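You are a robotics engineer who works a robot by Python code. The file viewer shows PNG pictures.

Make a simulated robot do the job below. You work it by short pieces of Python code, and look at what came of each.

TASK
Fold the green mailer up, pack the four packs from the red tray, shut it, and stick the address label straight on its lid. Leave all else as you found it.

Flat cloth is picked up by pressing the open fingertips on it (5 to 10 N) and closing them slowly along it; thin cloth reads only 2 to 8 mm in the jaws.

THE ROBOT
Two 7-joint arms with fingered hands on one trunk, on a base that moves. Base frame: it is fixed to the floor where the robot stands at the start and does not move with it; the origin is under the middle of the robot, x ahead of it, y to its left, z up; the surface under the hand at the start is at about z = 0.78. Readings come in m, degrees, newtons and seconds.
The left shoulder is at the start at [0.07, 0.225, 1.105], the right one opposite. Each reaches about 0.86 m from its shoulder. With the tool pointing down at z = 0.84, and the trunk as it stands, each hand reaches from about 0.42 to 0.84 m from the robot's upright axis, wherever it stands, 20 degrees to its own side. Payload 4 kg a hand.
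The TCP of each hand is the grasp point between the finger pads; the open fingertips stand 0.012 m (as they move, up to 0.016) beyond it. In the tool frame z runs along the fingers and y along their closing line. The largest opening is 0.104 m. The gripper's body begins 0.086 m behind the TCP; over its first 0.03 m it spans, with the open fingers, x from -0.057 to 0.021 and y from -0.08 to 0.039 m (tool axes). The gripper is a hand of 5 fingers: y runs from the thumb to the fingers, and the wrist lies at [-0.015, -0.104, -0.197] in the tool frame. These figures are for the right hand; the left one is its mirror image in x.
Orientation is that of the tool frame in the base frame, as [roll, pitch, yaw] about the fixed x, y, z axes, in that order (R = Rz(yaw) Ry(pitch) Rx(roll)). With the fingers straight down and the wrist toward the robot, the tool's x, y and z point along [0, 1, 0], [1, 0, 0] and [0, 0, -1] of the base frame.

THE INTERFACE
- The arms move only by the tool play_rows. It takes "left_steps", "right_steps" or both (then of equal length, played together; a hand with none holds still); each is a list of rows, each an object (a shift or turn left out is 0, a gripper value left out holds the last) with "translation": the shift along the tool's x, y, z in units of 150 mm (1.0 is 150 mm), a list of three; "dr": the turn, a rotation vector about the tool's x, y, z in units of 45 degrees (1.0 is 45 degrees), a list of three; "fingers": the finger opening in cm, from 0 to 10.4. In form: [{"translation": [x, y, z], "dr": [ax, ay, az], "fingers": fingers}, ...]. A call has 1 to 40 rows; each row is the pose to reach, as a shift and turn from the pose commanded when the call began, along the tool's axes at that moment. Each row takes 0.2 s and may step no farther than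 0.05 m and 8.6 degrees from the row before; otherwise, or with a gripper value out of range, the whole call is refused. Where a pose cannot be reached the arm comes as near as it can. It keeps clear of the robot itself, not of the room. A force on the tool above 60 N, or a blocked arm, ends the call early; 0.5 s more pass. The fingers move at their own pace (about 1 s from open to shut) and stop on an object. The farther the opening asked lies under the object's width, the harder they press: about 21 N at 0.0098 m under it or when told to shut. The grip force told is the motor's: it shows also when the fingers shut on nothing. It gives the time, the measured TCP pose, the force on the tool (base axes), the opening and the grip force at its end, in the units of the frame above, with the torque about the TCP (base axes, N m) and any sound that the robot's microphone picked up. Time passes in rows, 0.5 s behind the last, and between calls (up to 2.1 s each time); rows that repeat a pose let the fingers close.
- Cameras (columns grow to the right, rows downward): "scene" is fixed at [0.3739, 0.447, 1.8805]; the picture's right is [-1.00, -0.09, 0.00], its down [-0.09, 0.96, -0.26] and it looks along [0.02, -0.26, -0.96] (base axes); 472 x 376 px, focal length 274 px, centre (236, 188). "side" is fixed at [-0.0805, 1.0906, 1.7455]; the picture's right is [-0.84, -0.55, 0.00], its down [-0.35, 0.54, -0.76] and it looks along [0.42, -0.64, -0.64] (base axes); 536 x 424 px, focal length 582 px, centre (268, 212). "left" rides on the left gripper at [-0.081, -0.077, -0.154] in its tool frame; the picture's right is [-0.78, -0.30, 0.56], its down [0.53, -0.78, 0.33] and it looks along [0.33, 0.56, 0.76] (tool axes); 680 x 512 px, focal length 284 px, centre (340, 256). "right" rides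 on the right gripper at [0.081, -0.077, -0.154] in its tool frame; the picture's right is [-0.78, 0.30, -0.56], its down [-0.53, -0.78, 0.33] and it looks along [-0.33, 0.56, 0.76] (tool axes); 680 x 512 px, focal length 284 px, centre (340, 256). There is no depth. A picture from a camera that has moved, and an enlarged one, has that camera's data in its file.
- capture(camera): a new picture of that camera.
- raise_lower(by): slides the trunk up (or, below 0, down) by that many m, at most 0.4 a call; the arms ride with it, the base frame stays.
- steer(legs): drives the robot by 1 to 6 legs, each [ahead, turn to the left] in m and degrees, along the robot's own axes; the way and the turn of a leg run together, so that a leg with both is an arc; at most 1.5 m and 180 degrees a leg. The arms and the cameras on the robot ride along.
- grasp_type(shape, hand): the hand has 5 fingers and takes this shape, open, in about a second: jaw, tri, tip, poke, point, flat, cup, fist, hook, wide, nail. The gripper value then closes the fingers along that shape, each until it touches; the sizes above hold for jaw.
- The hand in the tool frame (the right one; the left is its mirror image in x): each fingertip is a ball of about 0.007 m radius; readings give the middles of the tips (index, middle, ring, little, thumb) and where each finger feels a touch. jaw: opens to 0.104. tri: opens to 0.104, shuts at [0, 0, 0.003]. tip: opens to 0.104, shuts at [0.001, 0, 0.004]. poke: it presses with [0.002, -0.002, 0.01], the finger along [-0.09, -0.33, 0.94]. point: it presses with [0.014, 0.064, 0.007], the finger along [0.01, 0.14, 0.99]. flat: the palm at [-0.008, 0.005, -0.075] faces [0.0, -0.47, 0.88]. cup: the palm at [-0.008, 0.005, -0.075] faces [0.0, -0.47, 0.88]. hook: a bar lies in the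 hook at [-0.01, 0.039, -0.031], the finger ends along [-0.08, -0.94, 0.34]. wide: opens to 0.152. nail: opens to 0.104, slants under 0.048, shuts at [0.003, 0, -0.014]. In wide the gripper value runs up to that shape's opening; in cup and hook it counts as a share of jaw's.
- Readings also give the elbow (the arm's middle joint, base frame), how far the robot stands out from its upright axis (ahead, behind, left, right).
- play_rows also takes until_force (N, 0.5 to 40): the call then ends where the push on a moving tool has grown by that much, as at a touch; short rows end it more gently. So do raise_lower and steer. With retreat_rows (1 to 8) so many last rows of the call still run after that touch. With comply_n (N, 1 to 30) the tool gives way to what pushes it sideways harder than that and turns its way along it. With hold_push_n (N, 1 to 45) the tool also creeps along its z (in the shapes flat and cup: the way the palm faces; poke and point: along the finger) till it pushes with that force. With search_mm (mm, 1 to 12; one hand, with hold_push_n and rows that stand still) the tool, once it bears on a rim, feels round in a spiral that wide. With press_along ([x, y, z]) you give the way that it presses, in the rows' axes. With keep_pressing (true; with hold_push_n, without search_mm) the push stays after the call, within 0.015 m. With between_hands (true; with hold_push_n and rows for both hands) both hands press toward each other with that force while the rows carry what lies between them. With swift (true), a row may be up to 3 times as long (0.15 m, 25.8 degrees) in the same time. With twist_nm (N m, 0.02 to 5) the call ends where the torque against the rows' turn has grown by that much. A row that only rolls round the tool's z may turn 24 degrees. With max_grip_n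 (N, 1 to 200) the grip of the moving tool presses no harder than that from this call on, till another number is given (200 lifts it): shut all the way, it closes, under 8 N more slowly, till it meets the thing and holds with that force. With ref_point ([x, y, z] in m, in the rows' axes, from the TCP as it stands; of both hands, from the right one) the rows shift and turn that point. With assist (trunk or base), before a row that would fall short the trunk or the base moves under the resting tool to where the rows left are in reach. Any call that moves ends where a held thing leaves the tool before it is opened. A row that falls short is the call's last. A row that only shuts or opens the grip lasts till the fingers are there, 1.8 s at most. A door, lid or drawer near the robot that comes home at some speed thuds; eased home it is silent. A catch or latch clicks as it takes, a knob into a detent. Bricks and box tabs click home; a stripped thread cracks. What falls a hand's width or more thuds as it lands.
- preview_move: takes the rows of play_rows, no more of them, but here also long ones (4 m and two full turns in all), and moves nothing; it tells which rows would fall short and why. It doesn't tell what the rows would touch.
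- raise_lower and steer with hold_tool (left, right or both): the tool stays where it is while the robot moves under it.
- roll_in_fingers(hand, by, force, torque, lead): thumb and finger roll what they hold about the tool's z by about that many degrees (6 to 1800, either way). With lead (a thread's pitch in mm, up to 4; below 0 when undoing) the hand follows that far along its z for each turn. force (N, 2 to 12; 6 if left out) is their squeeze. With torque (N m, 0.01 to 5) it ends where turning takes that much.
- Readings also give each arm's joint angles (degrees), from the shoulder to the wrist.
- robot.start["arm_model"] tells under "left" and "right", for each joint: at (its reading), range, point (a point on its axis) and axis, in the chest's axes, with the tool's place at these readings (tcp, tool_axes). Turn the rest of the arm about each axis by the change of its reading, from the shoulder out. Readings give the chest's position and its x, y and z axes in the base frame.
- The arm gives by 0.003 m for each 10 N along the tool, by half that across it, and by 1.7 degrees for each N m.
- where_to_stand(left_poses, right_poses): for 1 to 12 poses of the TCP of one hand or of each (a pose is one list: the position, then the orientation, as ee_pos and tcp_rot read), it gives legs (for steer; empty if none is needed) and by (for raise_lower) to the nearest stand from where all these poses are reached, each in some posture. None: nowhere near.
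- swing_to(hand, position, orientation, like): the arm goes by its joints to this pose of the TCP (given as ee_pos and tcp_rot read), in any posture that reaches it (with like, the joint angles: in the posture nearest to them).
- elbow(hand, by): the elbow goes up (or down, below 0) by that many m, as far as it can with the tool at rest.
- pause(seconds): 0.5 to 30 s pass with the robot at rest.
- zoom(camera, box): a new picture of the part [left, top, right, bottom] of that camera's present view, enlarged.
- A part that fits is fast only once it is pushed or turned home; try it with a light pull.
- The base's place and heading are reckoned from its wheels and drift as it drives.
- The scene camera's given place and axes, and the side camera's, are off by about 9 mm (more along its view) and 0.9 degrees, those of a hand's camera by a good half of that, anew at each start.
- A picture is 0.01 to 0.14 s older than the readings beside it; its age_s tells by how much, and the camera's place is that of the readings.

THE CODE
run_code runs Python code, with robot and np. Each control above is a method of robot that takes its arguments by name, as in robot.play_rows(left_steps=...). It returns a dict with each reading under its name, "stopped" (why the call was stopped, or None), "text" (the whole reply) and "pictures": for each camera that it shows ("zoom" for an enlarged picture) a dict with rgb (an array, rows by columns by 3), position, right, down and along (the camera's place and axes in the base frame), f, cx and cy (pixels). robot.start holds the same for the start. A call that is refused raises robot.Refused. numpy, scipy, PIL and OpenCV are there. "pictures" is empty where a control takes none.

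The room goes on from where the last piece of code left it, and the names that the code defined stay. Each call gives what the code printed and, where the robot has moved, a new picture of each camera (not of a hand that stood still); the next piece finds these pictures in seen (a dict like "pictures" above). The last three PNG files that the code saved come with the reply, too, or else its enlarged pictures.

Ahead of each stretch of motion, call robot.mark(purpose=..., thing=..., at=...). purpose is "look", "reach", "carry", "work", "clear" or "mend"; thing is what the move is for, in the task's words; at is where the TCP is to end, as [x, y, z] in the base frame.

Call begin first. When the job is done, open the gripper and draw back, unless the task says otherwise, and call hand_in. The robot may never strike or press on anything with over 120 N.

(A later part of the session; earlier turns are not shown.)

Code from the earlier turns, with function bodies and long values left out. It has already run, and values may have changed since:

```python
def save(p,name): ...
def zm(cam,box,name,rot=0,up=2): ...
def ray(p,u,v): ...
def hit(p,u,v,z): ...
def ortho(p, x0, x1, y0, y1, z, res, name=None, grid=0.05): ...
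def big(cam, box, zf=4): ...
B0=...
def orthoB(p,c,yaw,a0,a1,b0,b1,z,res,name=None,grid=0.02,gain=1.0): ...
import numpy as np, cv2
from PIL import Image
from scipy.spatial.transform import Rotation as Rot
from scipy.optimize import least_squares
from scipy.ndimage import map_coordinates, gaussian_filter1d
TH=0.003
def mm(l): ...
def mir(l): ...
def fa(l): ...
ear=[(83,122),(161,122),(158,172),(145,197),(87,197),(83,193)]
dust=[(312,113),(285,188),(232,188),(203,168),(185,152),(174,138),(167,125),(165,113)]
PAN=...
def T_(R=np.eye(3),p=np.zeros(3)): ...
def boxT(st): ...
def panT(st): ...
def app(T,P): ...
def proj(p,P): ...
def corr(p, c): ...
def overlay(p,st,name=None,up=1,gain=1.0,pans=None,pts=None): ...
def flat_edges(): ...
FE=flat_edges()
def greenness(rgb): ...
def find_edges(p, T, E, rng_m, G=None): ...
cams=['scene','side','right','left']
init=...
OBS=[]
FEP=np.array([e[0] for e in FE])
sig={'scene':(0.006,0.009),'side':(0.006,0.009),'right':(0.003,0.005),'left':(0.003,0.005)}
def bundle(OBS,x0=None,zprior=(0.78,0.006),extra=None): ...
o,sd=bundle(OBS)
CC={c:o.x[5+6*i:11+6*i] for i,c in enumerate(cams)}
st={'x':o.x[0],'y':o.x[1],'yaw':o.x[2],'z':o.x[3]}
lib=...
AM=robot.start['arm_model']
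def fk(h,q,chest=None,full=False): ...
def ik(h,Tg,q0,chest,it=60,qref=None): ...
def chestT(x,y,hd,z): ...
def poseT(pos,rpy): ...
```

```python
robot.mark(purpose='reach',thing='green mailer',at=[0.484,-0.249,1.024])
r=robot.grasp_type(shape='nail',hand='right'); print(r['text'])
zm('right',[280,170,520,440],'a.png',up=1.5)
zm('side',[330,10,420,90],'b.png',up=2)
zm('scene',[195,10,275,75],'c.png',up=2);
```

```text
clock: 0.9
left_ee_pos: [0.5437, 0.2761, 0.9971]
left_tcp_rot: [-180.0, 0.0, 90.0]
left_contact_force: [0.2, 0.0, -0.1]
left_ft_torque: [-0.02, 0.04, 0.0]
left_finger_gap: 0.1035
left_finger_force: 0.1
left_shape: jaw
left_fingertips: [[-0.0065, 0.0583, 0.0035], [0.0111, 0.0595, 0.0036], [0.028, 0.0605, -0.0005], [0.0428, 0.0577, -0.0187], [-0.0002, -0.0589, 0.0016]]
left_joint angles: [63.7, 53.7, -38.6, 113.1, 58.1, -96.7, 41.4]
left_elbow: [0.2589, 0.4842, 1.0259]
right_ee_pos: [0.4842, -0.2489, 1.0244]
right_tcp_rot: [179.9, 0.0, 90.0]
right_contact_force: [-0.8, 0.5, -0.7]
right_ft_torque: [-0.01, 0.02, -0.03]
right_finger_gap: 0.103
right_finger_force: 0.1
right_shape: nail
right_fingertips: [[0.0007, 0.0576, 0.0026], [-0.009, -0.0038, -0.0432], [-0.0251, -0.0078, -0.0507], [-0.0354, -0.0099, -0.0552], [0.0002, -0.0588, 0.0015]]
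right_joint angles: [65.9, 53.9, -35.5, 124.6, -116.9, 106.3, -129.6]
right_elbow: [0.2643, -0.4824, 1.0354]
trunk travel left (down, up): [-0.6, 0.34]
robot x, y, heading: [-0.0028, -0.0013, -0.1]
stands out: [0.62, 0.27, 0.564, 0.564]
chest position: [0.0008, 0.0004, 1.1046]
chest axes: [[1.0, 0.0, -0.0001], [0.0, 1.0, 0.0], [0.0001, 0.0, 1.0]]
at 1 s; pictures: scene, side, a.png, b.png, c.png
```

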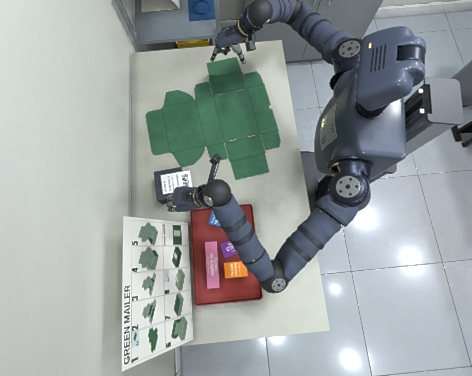

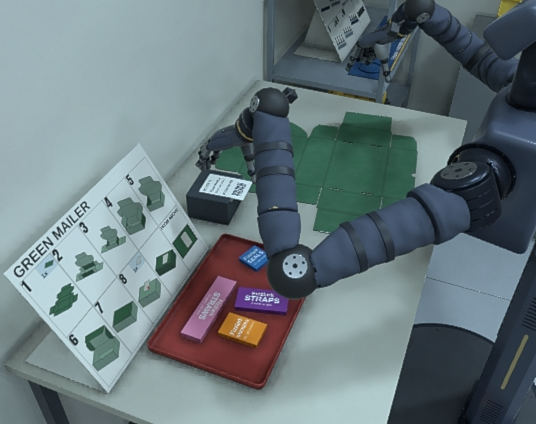

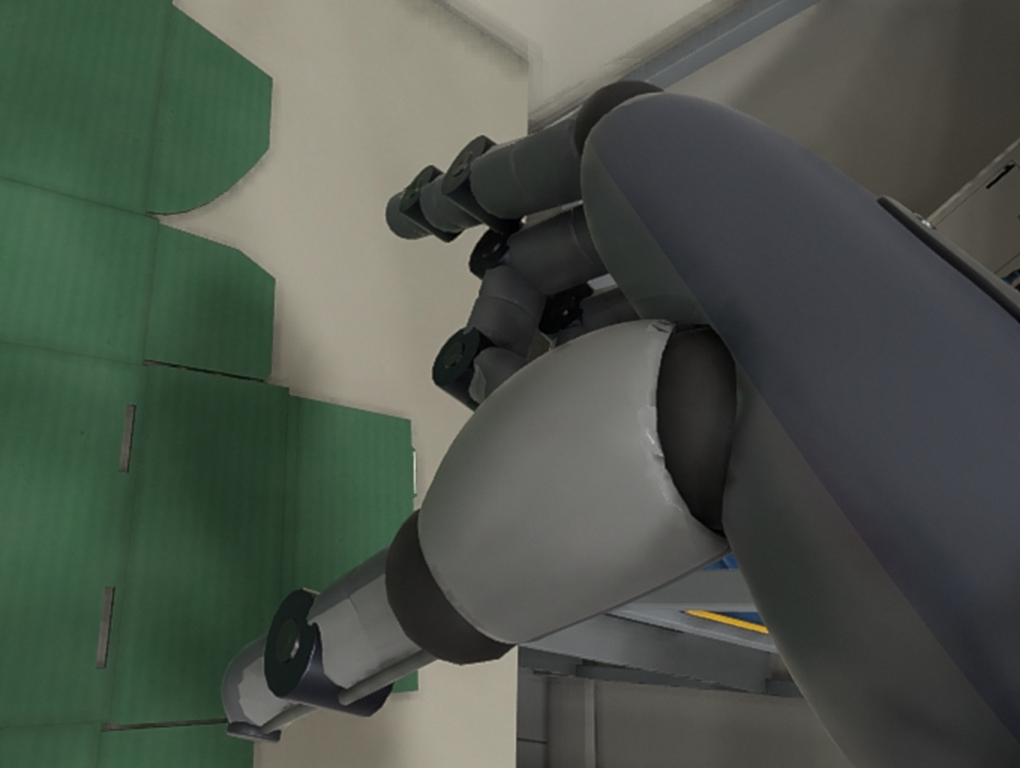

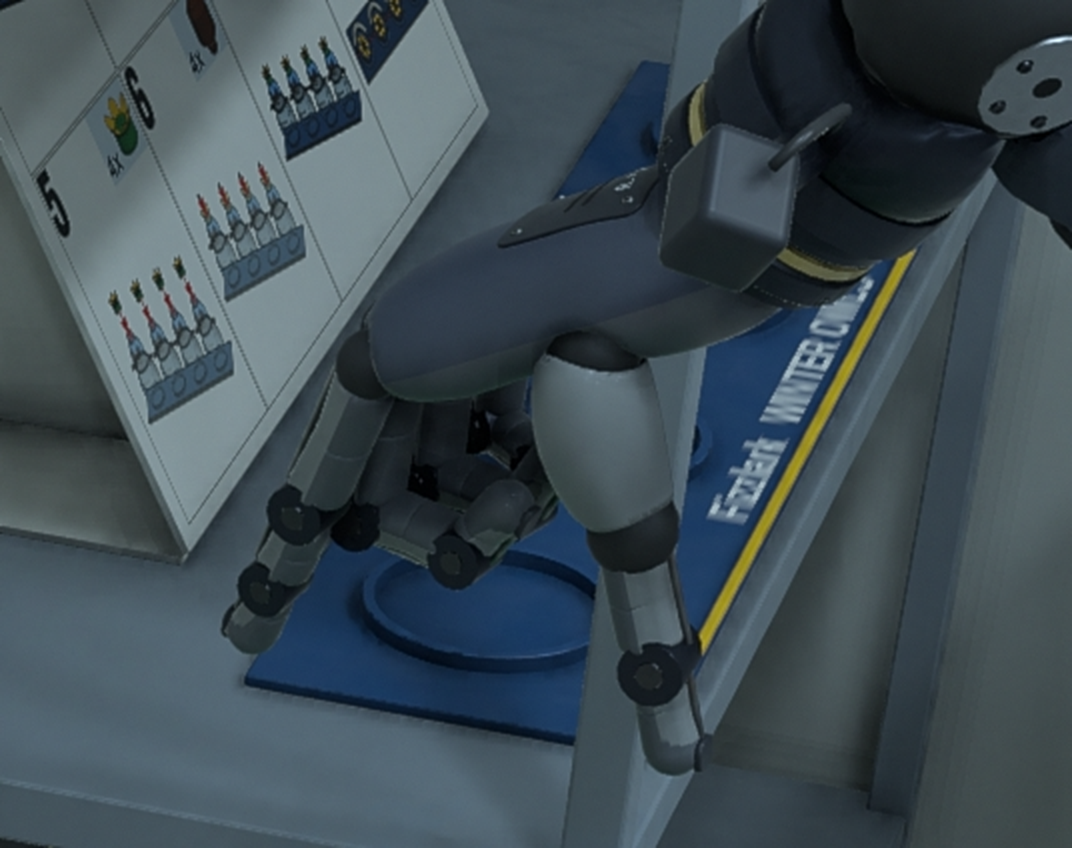

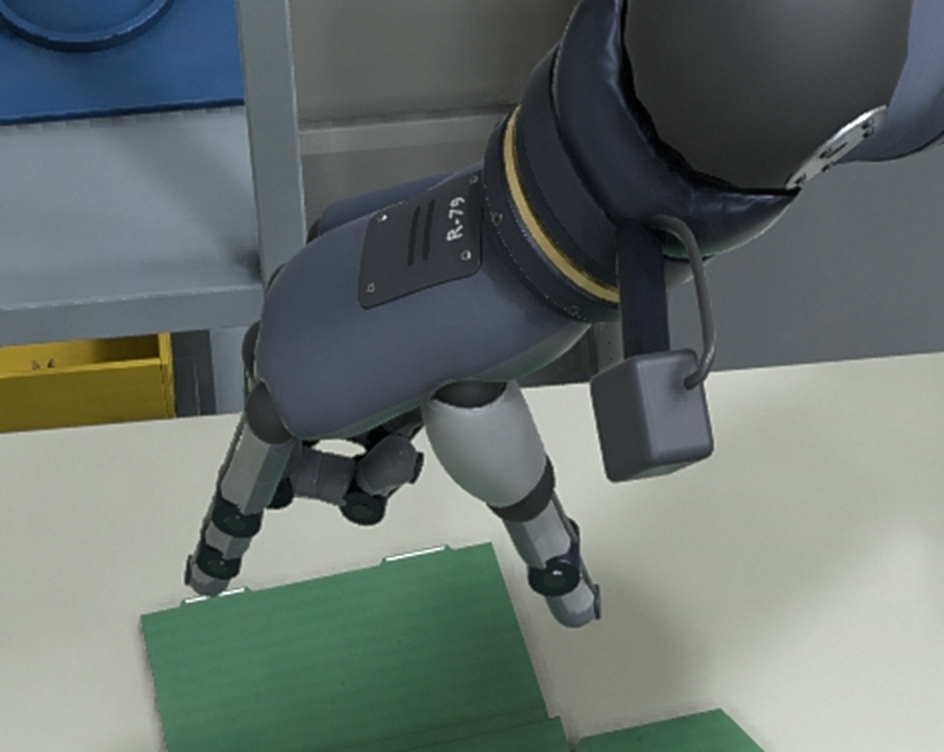

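```python
lib=r'''
from scipy.spatial.transform import Slerp
LAST={}; CMD={}; GAP={'left':10.4,'right':10.4}
def meas(h,r=None):
    r=r or LAST['r']; return poseT(r[h+'_ee_pos'],r[h+'_tcp_rot'])
def chest(r=None):
    r=r or LAST['r']; return T_(np.array(r['chest axes']).T,r['chest position'])
def Rh(psi,tau=0,rho=0,yaw=None):
    # tool y heads psi (deg, box frame); tau>0 swings the fingers toward +y; rho>0 swings them toward +x
    if yaw is None: yaw=st['yaw']
    R0=np.array([[0,1,0],[1,0,0],[0,0,-1.]]).T
    return Rot.from_euler('z',psi+yaw,degrees=True).as_matrix()@R0@Rot.from_euler('y',rho,degrees=True).as_matrix()@Rot.from_euler('x',-tau,degrees=True).as_matrix()
def W(a,b,z,s=None): return app(boxT(s or st),[a,b,z])
def toB(P,s=None): return app(np.linalg.inv(boxT(s or st)),P)
def at(P,R,tip=(0,0,0)): return T_(R,np.asarray(P)-R@np.array(tip,float))
def interp(A,B,t):
    R=A[:3,:3]@Rot.from_rotvec(Rot.from_matrix(A[:3,:3].T@B[:3,:3]).as_rotvec()*t).as_matrix()
    return T_(R,A[:3,3]*(1-t)+B[:3,3]*t)
def dist(A,B): return np.linalg.norm(A[:3,3]-B[:3,3]),np.degrees(Rot.from_matrix(A[:3,:3].T@B[:3,:3]).magnitude())
def path(way,step=0.035,dang=7.5,n=None,smooth=0,ease=True):
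    # way: list of poses incl. start; returns rows' poses (start left out)
    way=list(way)
    for _ in range(smooth):
        w=[way[0]]
        for i in range(len(way)-1):
            if i>0: w.append(interp(way[i],way[i+1],0.25))
            if i<len(way)-2: w.append(interp(way[i],way[i+1],0.75))
        way=w+[way[-1]]
    c=[0]
    for i in range(len(way)-1):
        d,a=dist(way[i],way[i+1]); c.append(c[-1]+max(d/step,a/dang,1e-6))
    c=np.array(c)
    if n is None: n=max(1,int(np.ceil(c[-1]-1e-6))+(1 if ease and c[-1]>3 else 0))
    w=np.ones(n)
    if ease and n>4: w[0]=w[-1]=0.55
    s=np.cumsum(w)/w.sum()*c[-1]; out=[]
    for v in s:
        i=min(len(way)-2,np.searchsorted(c,v-1e-9)-1); i=max(i,0)
        out.append(interp(way[i],way[i+1],(v-c[i])/(c[i+1]-c[i])))
    return out
def rows(T0,Ts,g=None):
    out=[]
    for i,T in enumerate(Ts):
        D=np.linalg.inv(T0)@T
        row={'translation':(D[:3,3]/0.15).tolist(),'dr':(np.degrees(Rot.from_matrix(D[:3,:3]).as_rotvec())/45).tolist()}
        gi=g[i] if isinstance(g,(list,np.ndarray)) else g
        if gi is not None: row['fingers']=float(gi)
        out.append(row)
    return out
def brief(r,hands=('left','right')):
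    s='t=%.1f stopped=%s'%(r['clock'],r['stopped'])
    for h in hands:
        s+='\n %s B=%s F_B=%s gap=%.4f gf=%.1f q=%s'%(h[0],np.round(toB(r[h+'_ee_pos'])*1000,1),np.round(boxT(st)[:3,:3].T@np.array(r[h+'_contact_force']),1),r[h+'_finger_gap'],r[h+'_finger_force'],np.round(r[h+'_joint angles']).astype(int).tolist())
        if h in CMD: d,a=dist(CMD[h],meas(h,r)); s+=' err=%.1fmm %.1fdeg'%(d*1000,a)
    known=('clock','left_ee_pos','left_tcp_rot','left_contact_force','left_ft_torque','left_finger_gap','left_finger_force','left_shape','left_fingertips','left_joint angles','left_elbow','trunk travel','robot x','stands out','chest ')
    known=known+tuple(k.replace('left','right') for k in known)
    for l in r['text'].split('\n'):
        if not l.startswith(known): s+='\n  | '+l
    print(s)
def play(L=None,R=None,gl=None,gr=None,quiet=False,**kw):
    n=max(len(L or []),len(R or []))
    def pad(x): return None if x is None else list(x)+[x[-1]]*(n-len(x))
    def padg(g): return list(g)+[g[-1]]*(n-len(g)) if isinstance(g,(list,np.ndarray)) else [g]*n
    L,R=pad(L),pad(R); gl,gr=padg(gl),padg(gr)
    k=0
    while k<n:
        m=min(n,k+40); a={}
        if L: a['left_steps']=rows(CMD['left'],L[k:m],gl[k:m])
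        if R: a['right_steps']=rows(CMD['right'],R[k:m],gr[k:m])
        r=robot.play_rows(**a,**kw); LAST['r']=r
        for h,X,g in(('left',L,gl),('right',R,gr)):
            if X:
                CMD[h]=X[m-1]
                if g[m-1] is not None: GAP[h]=g[m-1]
                d,an=dist(CMD[h],meas(h))
                if r['stopped'] or 'hold_push_n' in kw or 'comply_n' in kw or d>0.012 or an>4:
                    if not r['stopped'] and not kw: print('!! off',h,d,an)
                    CMD[h]=meas(h)
        if r['stopped']: break
        k=m
    if not quiet: brief(r)
    return r
def prev(h,Ts,T0=None):
    a={h+'_steps':rows(CMD[h] if T0 is None else T0,Ts)}
    return robot.preview_move(**a)['text']
def sync(r):
    LAST['r']=r
    for h in('left','right'): CMD[h]=meas(h)
def mark(p,t,T): robot.mark(purpose=p,thing=t,at=[float(v) for v in (T[:3,3] if np.ndim(T)==2 else T)])
def cam(c,p=None):
    p=p or robot.capture(camera=c)['pictures'][c]; return corr(p,CC[c])
def view(c,center=None,size=0.4,name=None,s='st',up=2,gain=1.2,pans=None,pts=None,rot=0):
    p=cam(c); H,Wd=p['rgb'].shape[:2]
    if center is None: center=W(0,0,0.04)
    u=proj(p,center); dep=(center-p['position'])@p['along']; hw=min(size/2*p['f']/dep,H/2); ww=hw*Wd/H
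    x0=float(np.clip(u[0]-ww,0,Wd-2*ww)); y0=float(np.clip(u[1]-hw,0,H-2*hw))
    q=corr(robot.zoom(camera=c,box=[x0,y0,x0+2*ww,y0+2*hw])['pictures']['zoom'],CC[c])
    im=overlay(q,st if isinstance(s,str) else s,None,up=up,gain=gain,pans=pans,pts=pts)
    if name: Image.fromarray(im).rotate(rot,expand=True).save(name)
    q['up']=up; return q
'''
open('lib3.py','w').write(lib); exec(lib)
sync(r)
for D in (0.44,0.48,0.52,0.56):
    sv={'x':D,'y':0,'yaw':0,'z':0.784}
    tests={'front t0':((-0.145,-0.03,0.01),(0,0,0)),'front t20':((-0.145,-0.03,0.015),(0,20,0)),'front over':((-0.03,-0.03,0.07),(0,0,0)),'dust':((0.285,-0.135,0.012),(0,-10,0)),'side':((0,-0.28,0.015),(90,20,0)),'side in':((0,-0.1,0.05),(90,0,0)),'hold':((0,-0.1,0.012),(90,30,0))}
    for k,(p,o_) in tests.items():
        T=at(W(*p,sv),Rh(*o_,yaw=0))
        t=prev('right',[interp(CMD['right'],T,0.5),T])
        print(D,k,t[:300].replace('\n',' | '))
```

```text
0.44 front t0 right hand would fall short: row 1, 2 (row 1: joint 4 at its end (1 is at the shoulder); short by 0.023 m and 0.0 degrees; another posture of the arm reaches the last pose; with assist the robot looks for a place from which the rows are in reach) | right fingertips at the last pose, as now bent (base 
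0.44 front t20 right hand would fall short: row 1, 2 (row 1: joint 4 at its end (1 is at the shoulder); short by 0.071 m and 4.0 degrees; the last pose is in reach with the trunk moved by 0.1 m; with assist the robot looks for a place from which the rows are in reach) | right fingertips at the last pose, as now bent
0.44 front over every row is in reach | right fingertips at the last pose, as now bent (base frame): [[0.467, -0.03, 0.852], [0.407, -0.04, 0.898], [0.402, -0.056, 0.905], [0.4, -0.067, 0.91], [0.35, -0.031, 0.853]]
0.44 dust every row is in reach | right fingertips at the last pose, as now bent (base frame): [[0.781, -0.135, 0.783], [0.729, -0.145, 0.839], [0.725, -0.161, 0.847], [0.724, -0.172, 0.852], [0.666, -0.136, 0.805]]
0.44 side right hand would fall short: row 1, 2 (row 1: joint 7 at its end (1 is at the shoulder); short by 0.024 m and 10.0 degrees; another posture of the arm reaches the last pose; with assist the robot looks for a place from which the rows are in reach) | right fingertips at the last pose, as now bent (base
0.44 side in right hand would fall short: row 2 (row 2: joint 7 at its end (1 is at the shoulder); short by 0.1 m and 37.0 degrees; another posture of the arm reaches the last pose; with assist the robot looks for a place from which the rows are in reach) | right fingertips at the last pose, as now bent (base fram
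0.44 hold right hand would fall short: row 2 (row 2: joint 7 at its end (1 is at the shoulder); short by 0.135 m and 46.0 degrees; another posture of the arm reaches the last pose; with assist the robot looks for a place from which the rows are in reach) | right fingertips at the last pose, as now bent (base fr
0.48 front t0 every row is in reach | right fingertips at the last pose, as now bent (base frame): [[0.392, -0.03, 0.792], [0.331, -0.04, 0.838], [0.326, -0.056, 0.845], [0.324, -0.067, 0.85], [0.275, -0.031, 0.793]]
0.48 front t20 right hand would fall short: row 1, 2 (row 1: joint 4 at its end (1 is at the shoulder); short by 0.05 m and 2.0 degrees; the last pose is in reach with the trunk moved by 0.1 m; with assist the robot looks for a place from which the rows are in reach) | right fingertips at the last pose, as now bent 
0.48 front over every row is in reach | right fingertips at the last pose, as now bent (base frame): [[0.507, -0.03, 0.852], [0.447, -0.04, 0.898], [0.442, -0.056, 0.905], [0.44, -0.067, 0.91], [0.39, -0.031, 0.853]]
0.48 dust every row is in reach | right fingertips at the last pose, as now bent (base frame): [[0.821, -0.135, 0.783], [0.769, -0.145, 0.839], [0.765, -0.161, 0.847], [0.764, -0.172, 0.852], [0.706, -0.136, 0.805]]
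0.48 side right hand would fall short: row 1, 2 (row 1: joint 7 at its end (1 is at the shoulder); short by 0.026 m and 11.0 degrees; another posture of the arm reaches the last pose; with assist the robot looks for a place from which the rows are in reach) | right fingertips at the last pose, as now bent (base
0.48 side in right hand would fall short: row 2 (row 2: joint 7 at its end (1 is at the shoulder); short by 0.107 m and 40.0 degrees; another posture of the arm reaches the last pose; with assist the robot looks for a place from which the rows are in reach) | right fingertips at the last pose, as now bent (base fr
0.48 hold right hand would fall short: row 2 (row 2: joint 7 at its end (1 is at the shoulder); short by 0.135 m and 46.0 degrees; another posture of the arm reaches the last pose; with assist the robot looks for a place from which the rows are in reach) | right fingertips at the last pose, as now bent (base fr
0.52 front t0 every row is in reach | right fingertips at the last pose, as now bent (base frame): [[0.432, -0.03, 0.792], [0.371, -0.04, 0.838], [0.366, -0.056, 0.845], [0.364, -0.067, 0.85], [0.315, -0.031, 0.793]]
0.52 front t20 right hand would fall short: row 1, 2 (row 1: joint 4 at its end (1 is at the shoulder); short by 0.008 m and 1.0 degrees; another posture of the arm reaches the last pose; with assist the robot looks for a place from which the rows are in reach) | right fingertips at the last pose, as now bent (base 
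0.52 front over every row is in reach | right fingertips at the last pose, as now bent (base frame): [[0.547, -0.03, 0.852], [0.487, -0.04, 0.898], [0.482, -0.056, 0.905], [0.48, -0.067, 0.91], [0.43, -0.031, 0.853]]
0.52 dust right hand would fall short: row 2 (row 2: the arm is stretched; short by 0.037 m and 1.0 degrees; no clear posture reaches the last pose from here; it does with the base 0.1 m ahead and 0.0 to the left; it does with the tool turned by [0.0, -30.0, 0.0] degrees about the base axes; with assist the r
0.52 side right hand would fall short: row 1, 2 (row 1: joint 7 at its end (1 is at the shoulder); short by 0.028 m and 11.0 degrees; another posture of the arm reaches the last pose; with assist the robot looks for a place from which the rows are in reach) | right fingertips at the last pose, as now bent (base
0.52 side in right hand would fall short: row 2 (row 2: joint 7 at its end (1 is at the shoulder); short by 0.116 m and 43.0 degrees; another posture of the arm reaches the last pose; with assist the robot looks for a place from which the rows are in reach) | right fingertips at the last pose, as now bent (base fr
0.52 hold right hand would fall short: row 2 (row 2: joint 7 at its end (1 is at the shoulder); short by 0.126 m and 45.0 degrees; another posture of the arm reaches the last pose; with assist the robot looks for a place from which the rows are in reach) | right fingertips at the last pose, as now bent (base fr
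0.56 front t0 every row is in reach | right fingertips at the last pose, as now bent (base frame): [[0.472, -0.03, 0.792], [0.411, -0.04, 0.838], [0.406, -0.056, 0.845], [0.404, -0.067, 0.85], [0.355, -0.031, 0.793]]
0.56 front t20 every row is in reach | right fingertips at the last pose, as now bent (base frame): [[0.47, -0.03, 0.817], [0.397, -0.04, 0.839], [0.39, -0.056, 0.844], [0.386, -0.067, 0.848], [0.36, -0.031, 0.778]]
0.56 front over every row is in reach | right fingertips at the last pose, as now bent (base frame): [[0.587, -0.03, 0.852], [0.527, -0.04, 0.898], [0.522, -0.056, 0.905], [0.52, -0.067, 0.91], [0.47, -0.031, 0.853]]
0.56 dust right hand would fall short: row 2 (row 2: the arm is stretched; short by 0.078 m and 2.0 degrees; no clear posture reaches the last pose from here; it does with the base 0.2 m ahead and 0.0 to the left; with assist the robot looks for a place from which the rows are in reach) | right fingertips at th
0.56 side right hand would fall short: row 1, 2 (row 1: joint 7 at its end (1 is at the shoulder); short by 0.03 m and 12.0 degrees; another posture of the arm reaches the last pose; with assist the robot looks for a place from which the rows are in reach) | right fingertips at the last pose, as now bent (base 
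0.56 side in right hand would fall short: row 2 (row 2: joint 7 at its end (1 is at the shoulder); short by 0.124 m and 45.0 degrees; another posture of the arm reaches the last pose; with assist the robot looks for a place from which the rows are in reach) | right fingertips at the last pose, as now bent (base fr
0.56 hold right hand would fall short: row 1, 2 (row 1: joint 7 at its end (1 is at the shoulder); short by 0.009 m and 3.0 degrees; another posture of the arm reaches the last pose; with assist the robot looks for a place from which the rows are in reach) | right fingertips at the last pose, as now bent (base
at 1 s; pictures: scene, side
```

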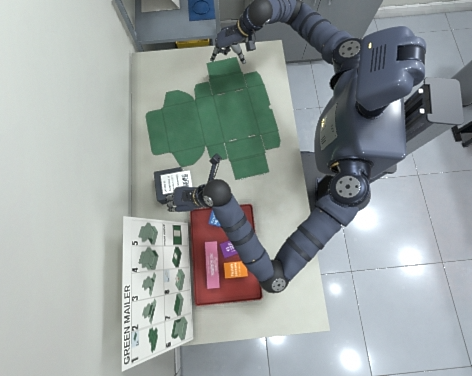

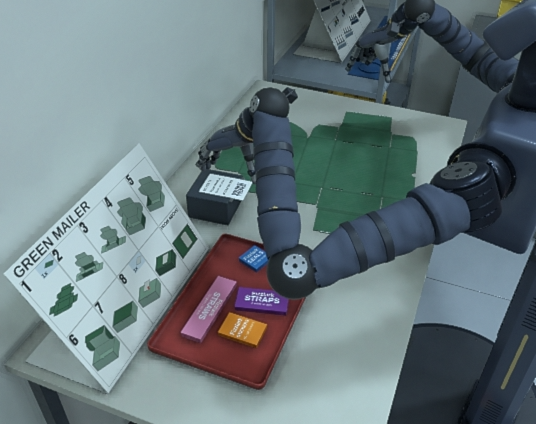

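```python
robot.mark(purpose='reach',thing='green mailer',at=[0.363,-0.406,1.124])
r=robot.raise_lower(by=0.10)
r=robot.steer(legs=[[0,-21]]); sync(r); print(r['text'])
```

```text
clock: 4.6
left_ee_pos: [0.6074, 0.0556, 1.097]
left_tcp_rot: [-180.0, 0.1, 68.3]
left_contact_force: [0.2, -0.1, -0.2]
left_ft_torque: [0.02, 0.01, 0.03]
left_finger_gap: 0.1035
left_finger_force: 0.1
left_shape: jaw
left_fingertips: [[-0.0065, 0.0583, 0.0035], [0.0111, 0.0595, 0.0036], [0.028, 0.0605, -0.0005], [0.0428, 0.0577, -0.0187], [-0.0002, -0.0589, 0.0016]]
left_joint angles: [63.7, 53.6, -38.5, 113.2, 58.0, -96.8, 41.4]
left_elbow: [0.4206, 0.3526, 1.1305]
right_ee_pos: [0.358, -0.4118, 1.1245]
right_tcp_rot: [-179.9, 0.0, 68.3]
right_contact_force: [0.2, -0.2, -0.3]
right_ft_torque: [0.04, 0.01, 0.05]
right_finger_gap: 0.1039
right_finger_force: 0.0
right_shape: nail
right_fingertips: [[0.0005, 0.058, 0.0024], [-0.0084, -0.0031, -0.0467], [-0.0243, -0.0076, -0.0542], [-0.0362, -0.0079, -0.0619], [-0.0002, -0.0605, 0.0013]]
right_joint angles: [66.0, 53.9, -35.5, 124.6, -116.9, 106.2, -129.5]
right_elbow: [0.0647, -0.5482, 1.1333]
trunk travel left (down, up): [-0.7, 0.24]
robot x, y, heading: [-0.0014, 0.0003, -21.7]
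stands out: [0.62, 0.27, 0.564, 0.565]
chest position: [-0.0001, -0.0003, 1.2054]
chest axes: [[0.9292, -0.3695, -0.0001], [0.3695, 0.9292, 0.0006], [-0.0001, -0.0006, 1.0]]
at 5 s; pictures: scene, right, left, side
```

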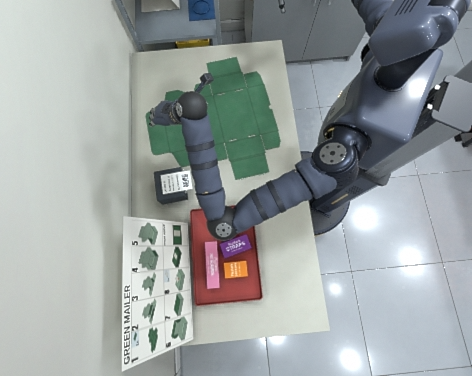

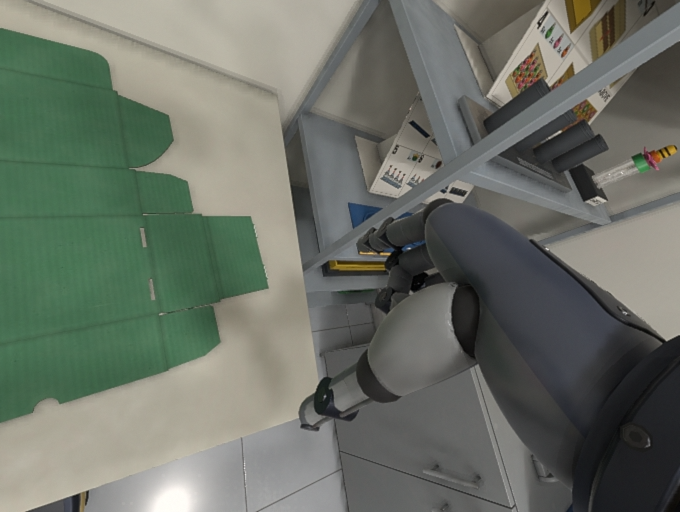

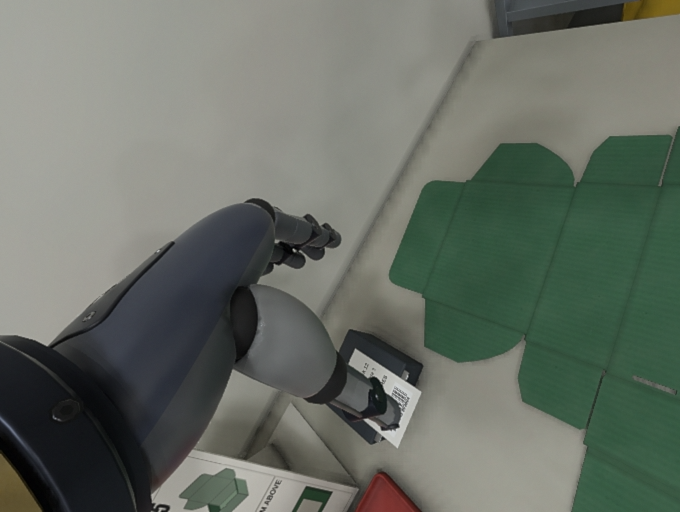

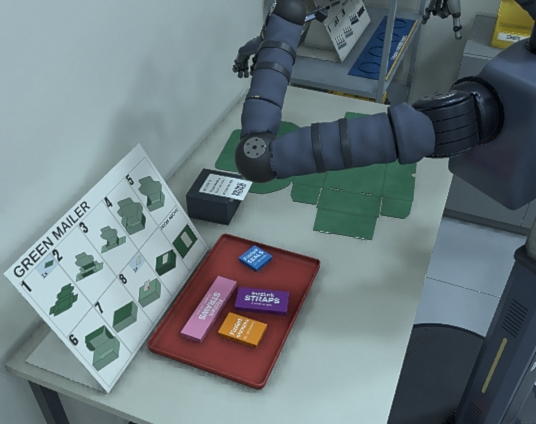

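```python
TRAY={'scene':big('scene',[145,160,275,315],6),'side':big('side',[140,160,330,400],4)}
OBS1=[]
for c in ('right','left'):
    p=robot.capture(camera=c)['pictures'][c]
    q=big(c,[0,0,300,430] if c=='right' else [380,110,680,512],2)
    s2=dict(st); 
    e=find_edges(corr(q,CC[c]),boxT(st)@np.diag([.9923,.9923,1,1]),FE,0.008); print(c,len(e)); OBS1.append((c,q,e))
    overlay(corr(q,CC[c]),st,c+'.png')
TR=at(W(0,-0.19,0.16),Rh(0))
q,e,P=ik('right',TR,[66,54,-35,100,63,-90,40],chest()); print(q,e,P[3])
```

```text
right 91
left 98
[ 55.3262  36.8731 -50.0396  92.8539  62.0121 -69.8232   0.8213] 1.6476553791043997e-05 [ 0.1286 -0.4934  1.0604]
at 5 s; pictures: right.png, left.png
```

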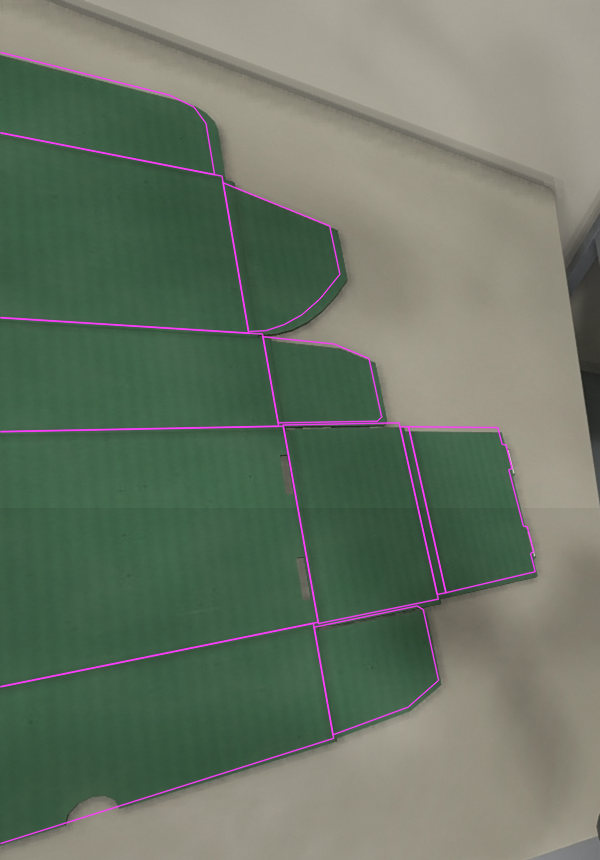

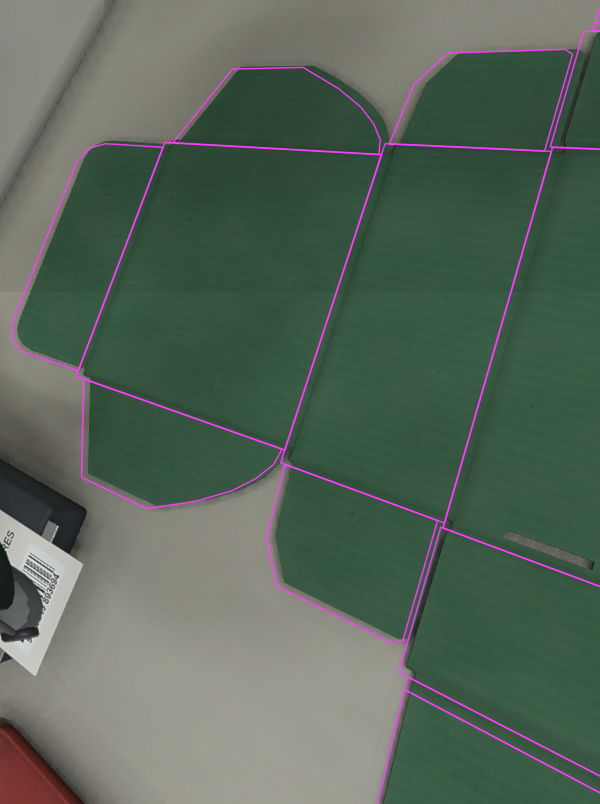

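```python
def rpy(T): return Rot.from_matrix(T[:3,:3]).as_euler('xyz',degrees=True).tolist()
mark('reach','green mailer',TR)
try:
    r=robot.swing_to(hand='right',position=TR[:3,3].tolist(),orientation=rpy(TR),like=q.tolist()); LAST['r']=r; CMD['right']=TR; brief(r)
except robot.Refused as ex: print(ex)
```

```text
t=10.4 stopped=None
 l B=[232.8 165.4 313.6] F_B=[-0.1 -0.3  0.4] gap=0.1035 gf=0.0 q=[64, 54, -38, 113, 58, -97, 41] err=1.6mm 0.0deg
 r B=[  -0.2 -189.   158.3] F_B=[0.5 0.1 0.5] gap=0.1040 gf=0.1 q=[54, 36, -48, 93, 61, -71, 0] err=2.0mm 0.2deg
at 10 s; pictures: scene, right, side
```

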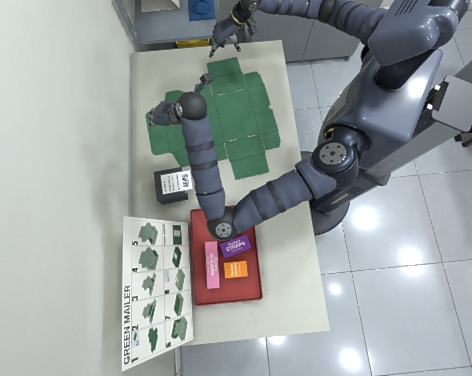

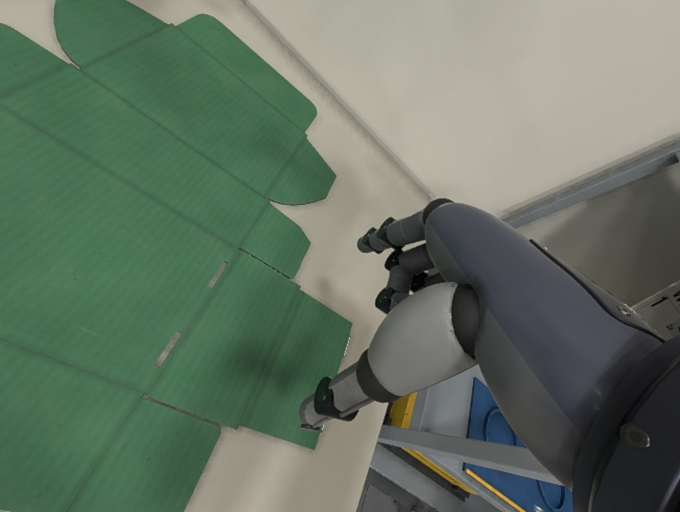

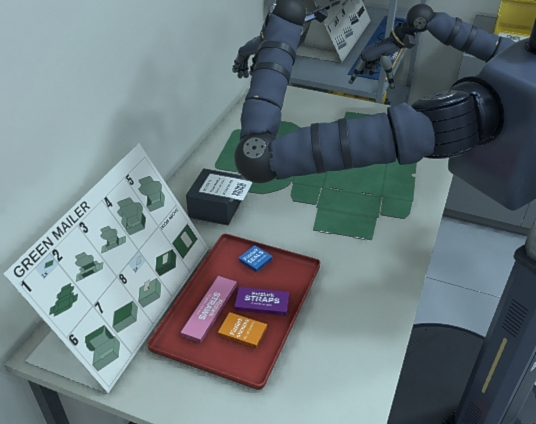

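```python
def addobs(c,lst,rng=0.008,zf=2):
    p=cam(c); T=boxT(st); uv=proj(p,app(T,FEP)); dep=(app(T,FEP)-p['position'])@p['along']
    ok=(dep>0.03)&(uv[:,0]>0)&(uv[:,0]<680)&(uv[:,1]>0)&(uv[:,1]<512); uv=uv[ok]
    q=robot.capture(camera=c)['pictures'][c] if zf==1 else big(c,[uv[:,0].min()-15,uv[:,1].min()-15,uv[:,0].max()+15,uv[:,1].max()+15],zf)
    e=find_edges(corr(q,CC[c]),T@np.diag([SC,SC,1,1]),FE,rng); print(c,len(e)); lst.append((c,q,e)); return q
SC=0.9923
addobs('right',OBS1)
TL=at(W(0.01,0.10,0.035),Rh(-90)); TR=at(W(0,-0.19,0.035),Rh(0))
pl=path([CMD['left'],at(W(0.03,0.11,0.13),Rh(-85)),TL],smooth=2,step=0.04)
pr=path([CMD['right'],TR],n=len(pl))
print(prev('left',pl)[:200]); print(prev('right',pr)[:200])
mark('reach','green mailer',TL)
r=play(pl,pr)
addobs('right',OBS1);addobs('left',OBS1);
```

```text
right 89
every row is in reach
left fingertips at the last pose, as now bent (base frame): [[0.435, -0.136, 0.817], [0.451, -0.131, 0.816], [0.468, -0.126, 0.82], [0.481, -0.118, 0.839], [0.401, -0.023, 0.818]
every row is in reach
right fingertips at the last pose, as now bent (base frame): [[0.563, -0.337, 0.817], [0.509, -0.366, 0.866], [0.51, -0.382, 0.874], [0.513, -0.393, 0.881], [0.452, -0.376, 0.817
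t=13.2 stopped=None
 l B=[  8.4 100.1  36.4] F_B=[-0.3 -0.4 -0.2] gap=0.1038 gf=0.0 q=[32, 43, -60, 121, 39, -61, 17] err=2.2mm 0.3deg
 r B=[  -0.  -191.1   35.2] F_B=[-0.2  0.2  0.7] gap=0.1040 gf=0.1 q=[44, 34, -52, 84, 57, -56, -6] err=1.2mm 0.3deg
  | left joints allow a turn about the tool's z of: [210.0, -100.0]
  | right joints allow a turn about the tool's z of: [170.0, -80.0]
right 49
left 70
at 13 s; pictures: scene, right, left, side, 123_zoom.png, 124_zoom.png, 125_zoom.png
```

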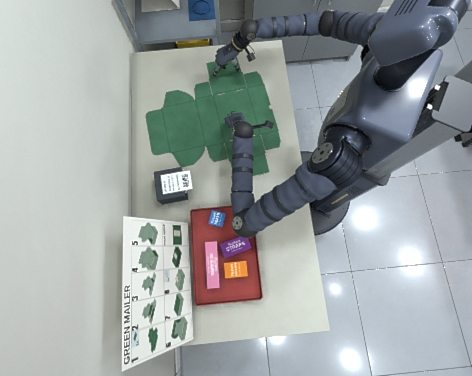

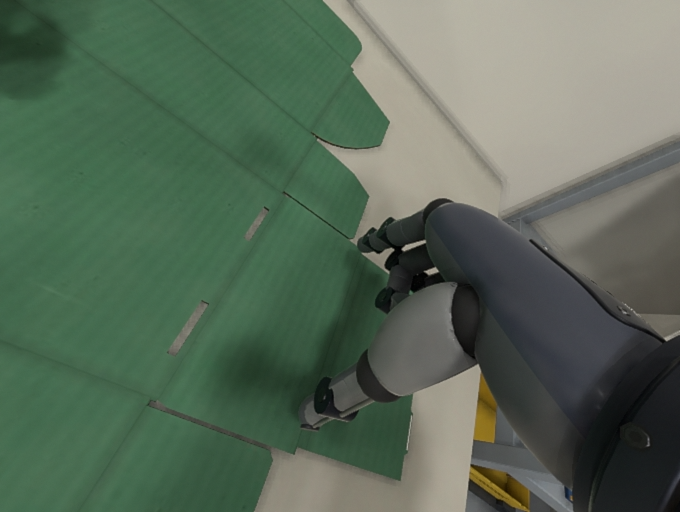

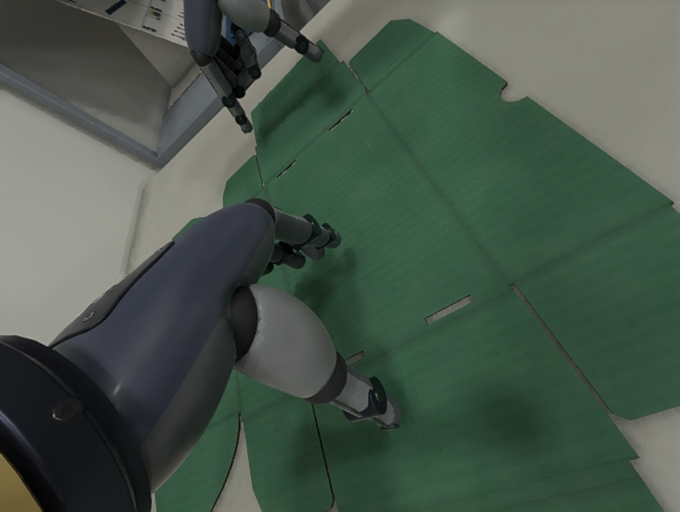

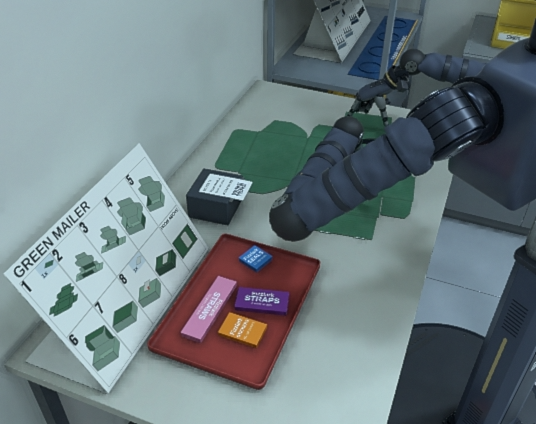

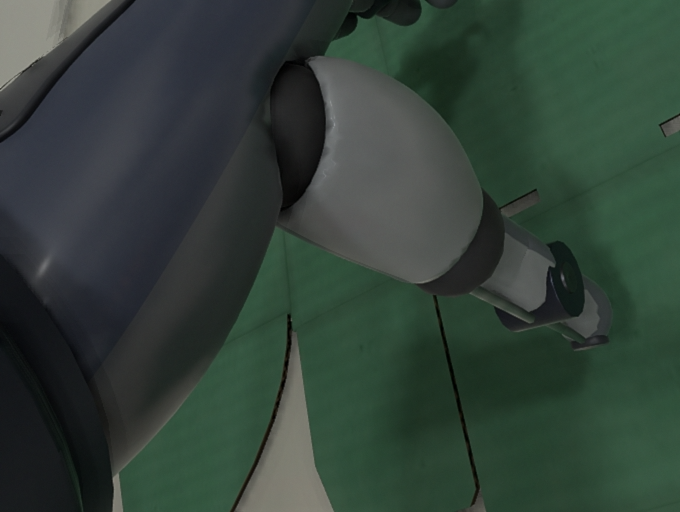

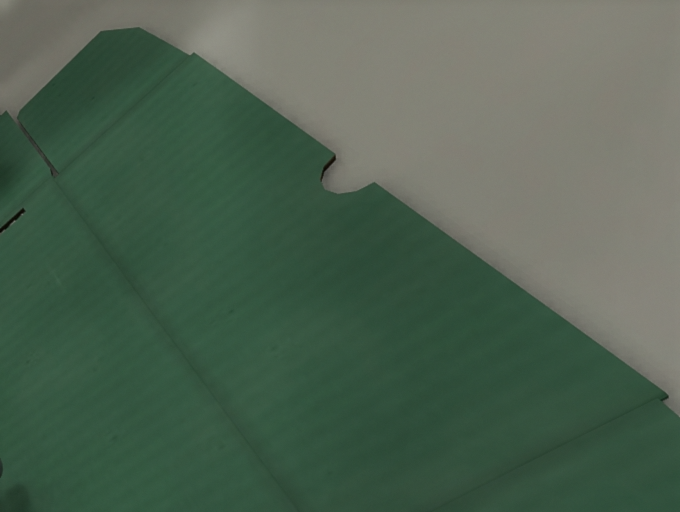

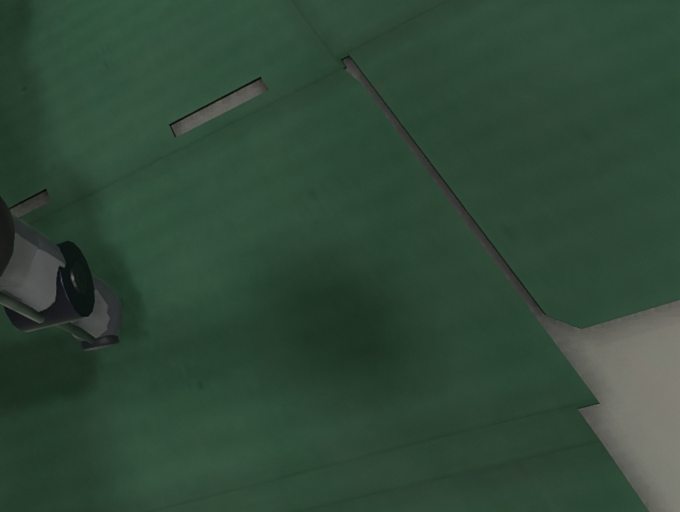

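```python
def sh(T,a=0,b=0,z=0,s=None):
    T=T.copy(); T[:3,3]+=boxT(s or st)[:3,:3]@np.array([a,b,z]); return T
pl=[sh(CMD['left'],z=-d) for d in (0.005,0.01,0.013,0.016,0.018,0.02,0.022,0.024,0.026,0.028,0.03)]
pr=[sh(CMD['right'],z=-d) for d in (0.005,0.01,0.013,0.016,0.018,0.02,0.022,0.024,0.026,0.028,0.03)]
mark('reach','green mailer',sh(CMD['left'],z=-0.022))
r=play(pl,pr,until_force=4)
print(r['left_ee_pos'],r['right_ee_pos'],r['left_fingertips'],r['right_fingertips'])
```

```text
t=16.0 stopped=stopped in row 11 (left hand): the force on the tool changed by as much as was asked; the commanded pose now lies on the row's line, as far along as the tool got
 l B=[11.8 99.6 10.8] F_B=[0.3 0.8 0. ] gap=0.1039 gf=0.0 q=[30, 43, -61, 118, 36, -57, 16] err=0.0mm 0.0deg
 r B=[  -0.4 -189.2    8.4] F_B=[-0.1  0.   0.8] gap=0.1040 gf=0.0 q=[43, 33, -53, 81, 56, -53, -8] err=0.0mm 0.0deg
  | left_touch: [-, [0.0068, 0.062, 0.0122], -, -, -]
  | right_touch: [-, -, -, -, [0.0003, -0.0607, 0.0089]]
  | left joints allow a turn about the tool's z of: [210.0, -110.0]
  | right joints allow a turn about the tool's z of: [160.0, -80.0]
  | stopped in row 11 (left hand): the force on the tool changed by as much as was asked; the commanded pose now lies on the row's line, as far along as the tool got
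[0.4224, -0.0795, 0.7949] [0.508, -0.3556, 0.7925] [[-0.0065, 0.0583, 0.0035], [0.0111, 0.0595, 0.0036], [0.028, 0.0605, -0.0005], [0.0428, 0.0577, -0.0187], [-0.0002, -0.0589, 0.0016]] [[0.0005, 0.058, 0.0024], [-0.0084, -0.0031, -0.0467], [-0.0243, -0.0076, -0.0542], [-0.0362, -0.0079, -0.0619], [-0.0002, -0.0605, 0.0013]]
at 16 s; pictures: scene, right, left, side
```

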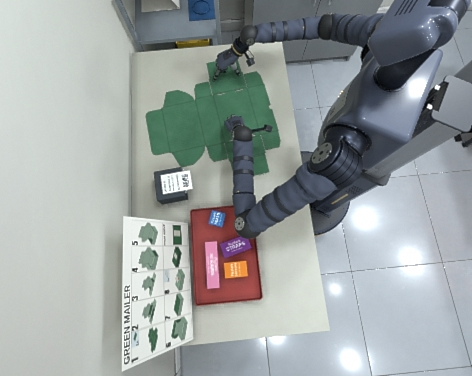

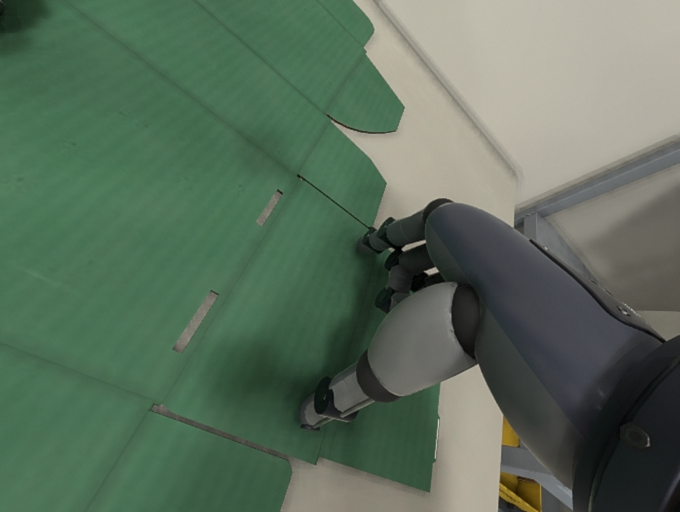

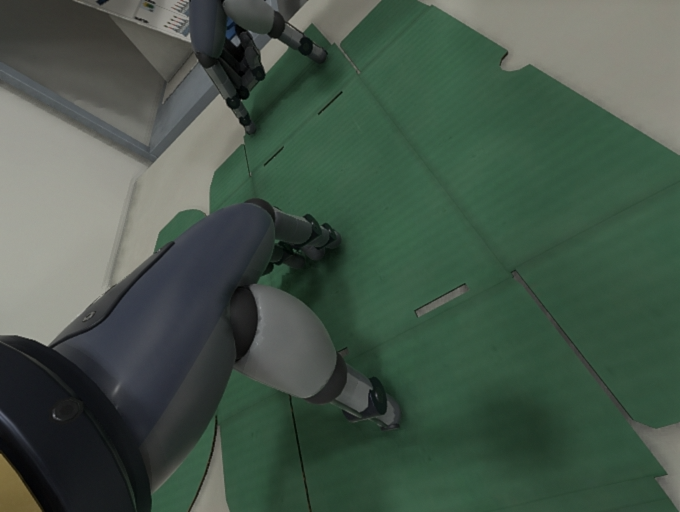

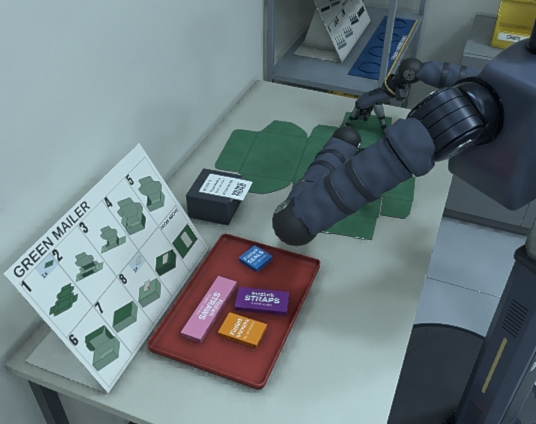

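```python
addobs('right',OBS1);addobs('left',OBS1)
def bundle2(x0):
    ALL=[(c,p,e,c in('left','right')) for c,p,e in OBS]+[(c,p,e,False) for c,p,e in OBS1]
    hand=[i for i,a in enumerate(ALL) if a[0] in('left','right')]
    def res(x):
        s={'x':x[0],'y':x[1],'yaw':x[2],'z':x[3]}; T=boxT(s); P=FEP.copy(); P[:,:2]*=x[4]; Pw=app(T,P)
        C={c:x[5+6*i:11+6*i] for i,c in enumerate(cams)}
        dr=x[29:32]; Pold=app(T_(Rot.from_euler('z',dr[2]).as_matrix(),[dr[0],dr[1],0]),Pw)
        nz=x[32:].reshape(-1,6)
        r=[[(x[3]-0.780)/0.0006,(x[4]-1)/0.01],dr/np.array([.003,.003,.01]),(nz/np.array([.0008]*3+[.002]*3)).ravel()]
        for c in cams: r.append(C[c][:3]/(np.array([1,1,1.5 if c in('scene','side') else 1])*sig[c][0])); r.append(C[c][3:]/sig[c][1])
        for k,(c,p,e,old) in enumerate(ALL):
            q=corr(p,C[c]+(nz[hand.index(k)] if k in hand else 0)); idx=[k_[0] for k_ in e]; uv=np.array([k_[1] for k_ in e]); n=np.array([k_[2] for k_ in e])
            PP=(Pold if old else Pw)[idx]
            dep=(PP-q['position'])@q['along']
            d=((proj(q,PP)-uv)*n).sum(1)*dep/q['f']/0.001
            r.append(np.sign(d)*np.sqrt(np.log(1+(d*1.5)**2))/1.5*1.2)
        return np.concatenate(r)
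    x0=np.r_[x0[:29],np.zeros(3+6*len(hand))]
    o=least_squares(res,x0,x_scale=np.r_[.01,.01,1,np.full(len(x0)-3,.01)])
    return o,np.sqrt(np.diag(np.linalg.inv(o.jac.T@o.jac)))
o2,sd=bundle2(o.x); print(o2.x[:5],sd[:5],o2.x[29:32],np.sqrt(np.mean(o2.fun**2)))
CC={c:o2.x[5+6*i:11+6*i] for i,c in enumerate(cams)}; print(CC); print(sd[5:29].reshape(4,6)); print(o2.x[32:].reshape(-1,6))
st={'x':o2.x[0],'y':o2.x[1],'yaw':o2.x[2],'z':0.780}; SC=o2.x[4]
overlay(cam('left'),st,'a.png',up=1.5,gain=1.3);overlay(cam('right'),st,'b.png',up=1.5,gain=1.3);
```

```text
right 38
left 68
[ 0.4447 -0.1754 19.2799  0.7802  0.9931] [0.0011 0.001  0.1374 0.0006 0.0021] [ 0.0004 -0.0001  0.0079] 0.39271476767465574
{'scene': array([ 0.0031,  0.0103,  0.0049, -0.    , -0.0117, -0.0065]), 'side': array([-0.0062,  0.0003,  0.0006,  0.0016,  0.0061, -0.0014]), 'right': array([-0.0034, -0.0017,  0.003 ,  0.0014, -0.0005,  0.004 ]), 'left': array([-0.0054,  0.0004,  0.0055, -0.0016, -0.0019,  0.0035])}
[[0.0022 0.0017 0.0026 0.0012 0.0015 0.0024]
 [0.0031 0.0023 0.0036 0.0014 0.002  0.0019]
 [0.0013 0.0012 0.001  0.0018 0.0017 0.002 ]
 [0.0011 0.001  0.0009 0.0019 0.0017 0.002 ]]
[[ 0.0004 -0.0002  0.0005 -0.0003  0.0018  0.0013]
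 [-0.      0.0007 -0.0001 -0.0004 -0.      0.0004]
 [-0.0002  0.0001 -0.0003 -0.0002 -0.0005 -0.0024]
 [-0.0002 -0.0002 -0.0002  0.0006  0.0016 -0.0004]
 [ 0.0004 -0.0004  0.0001  0.0005 -0.0001  0.0011]
 [-0.0002  0.0002 -0.0003  0.0006 -0.0004  0.0005]
 [-0.0002 -0.0004  0.0001 -0.     -0.0013  0.0003]
 [-0.0006  0.0002  0.0002 -0.0003 -0.0009  0.0002]
 [ 0.     -0.0001  0.0005 -0.0004 -0.0006  0.0004]]
at 16 s; pictures: a.png, b.png
```

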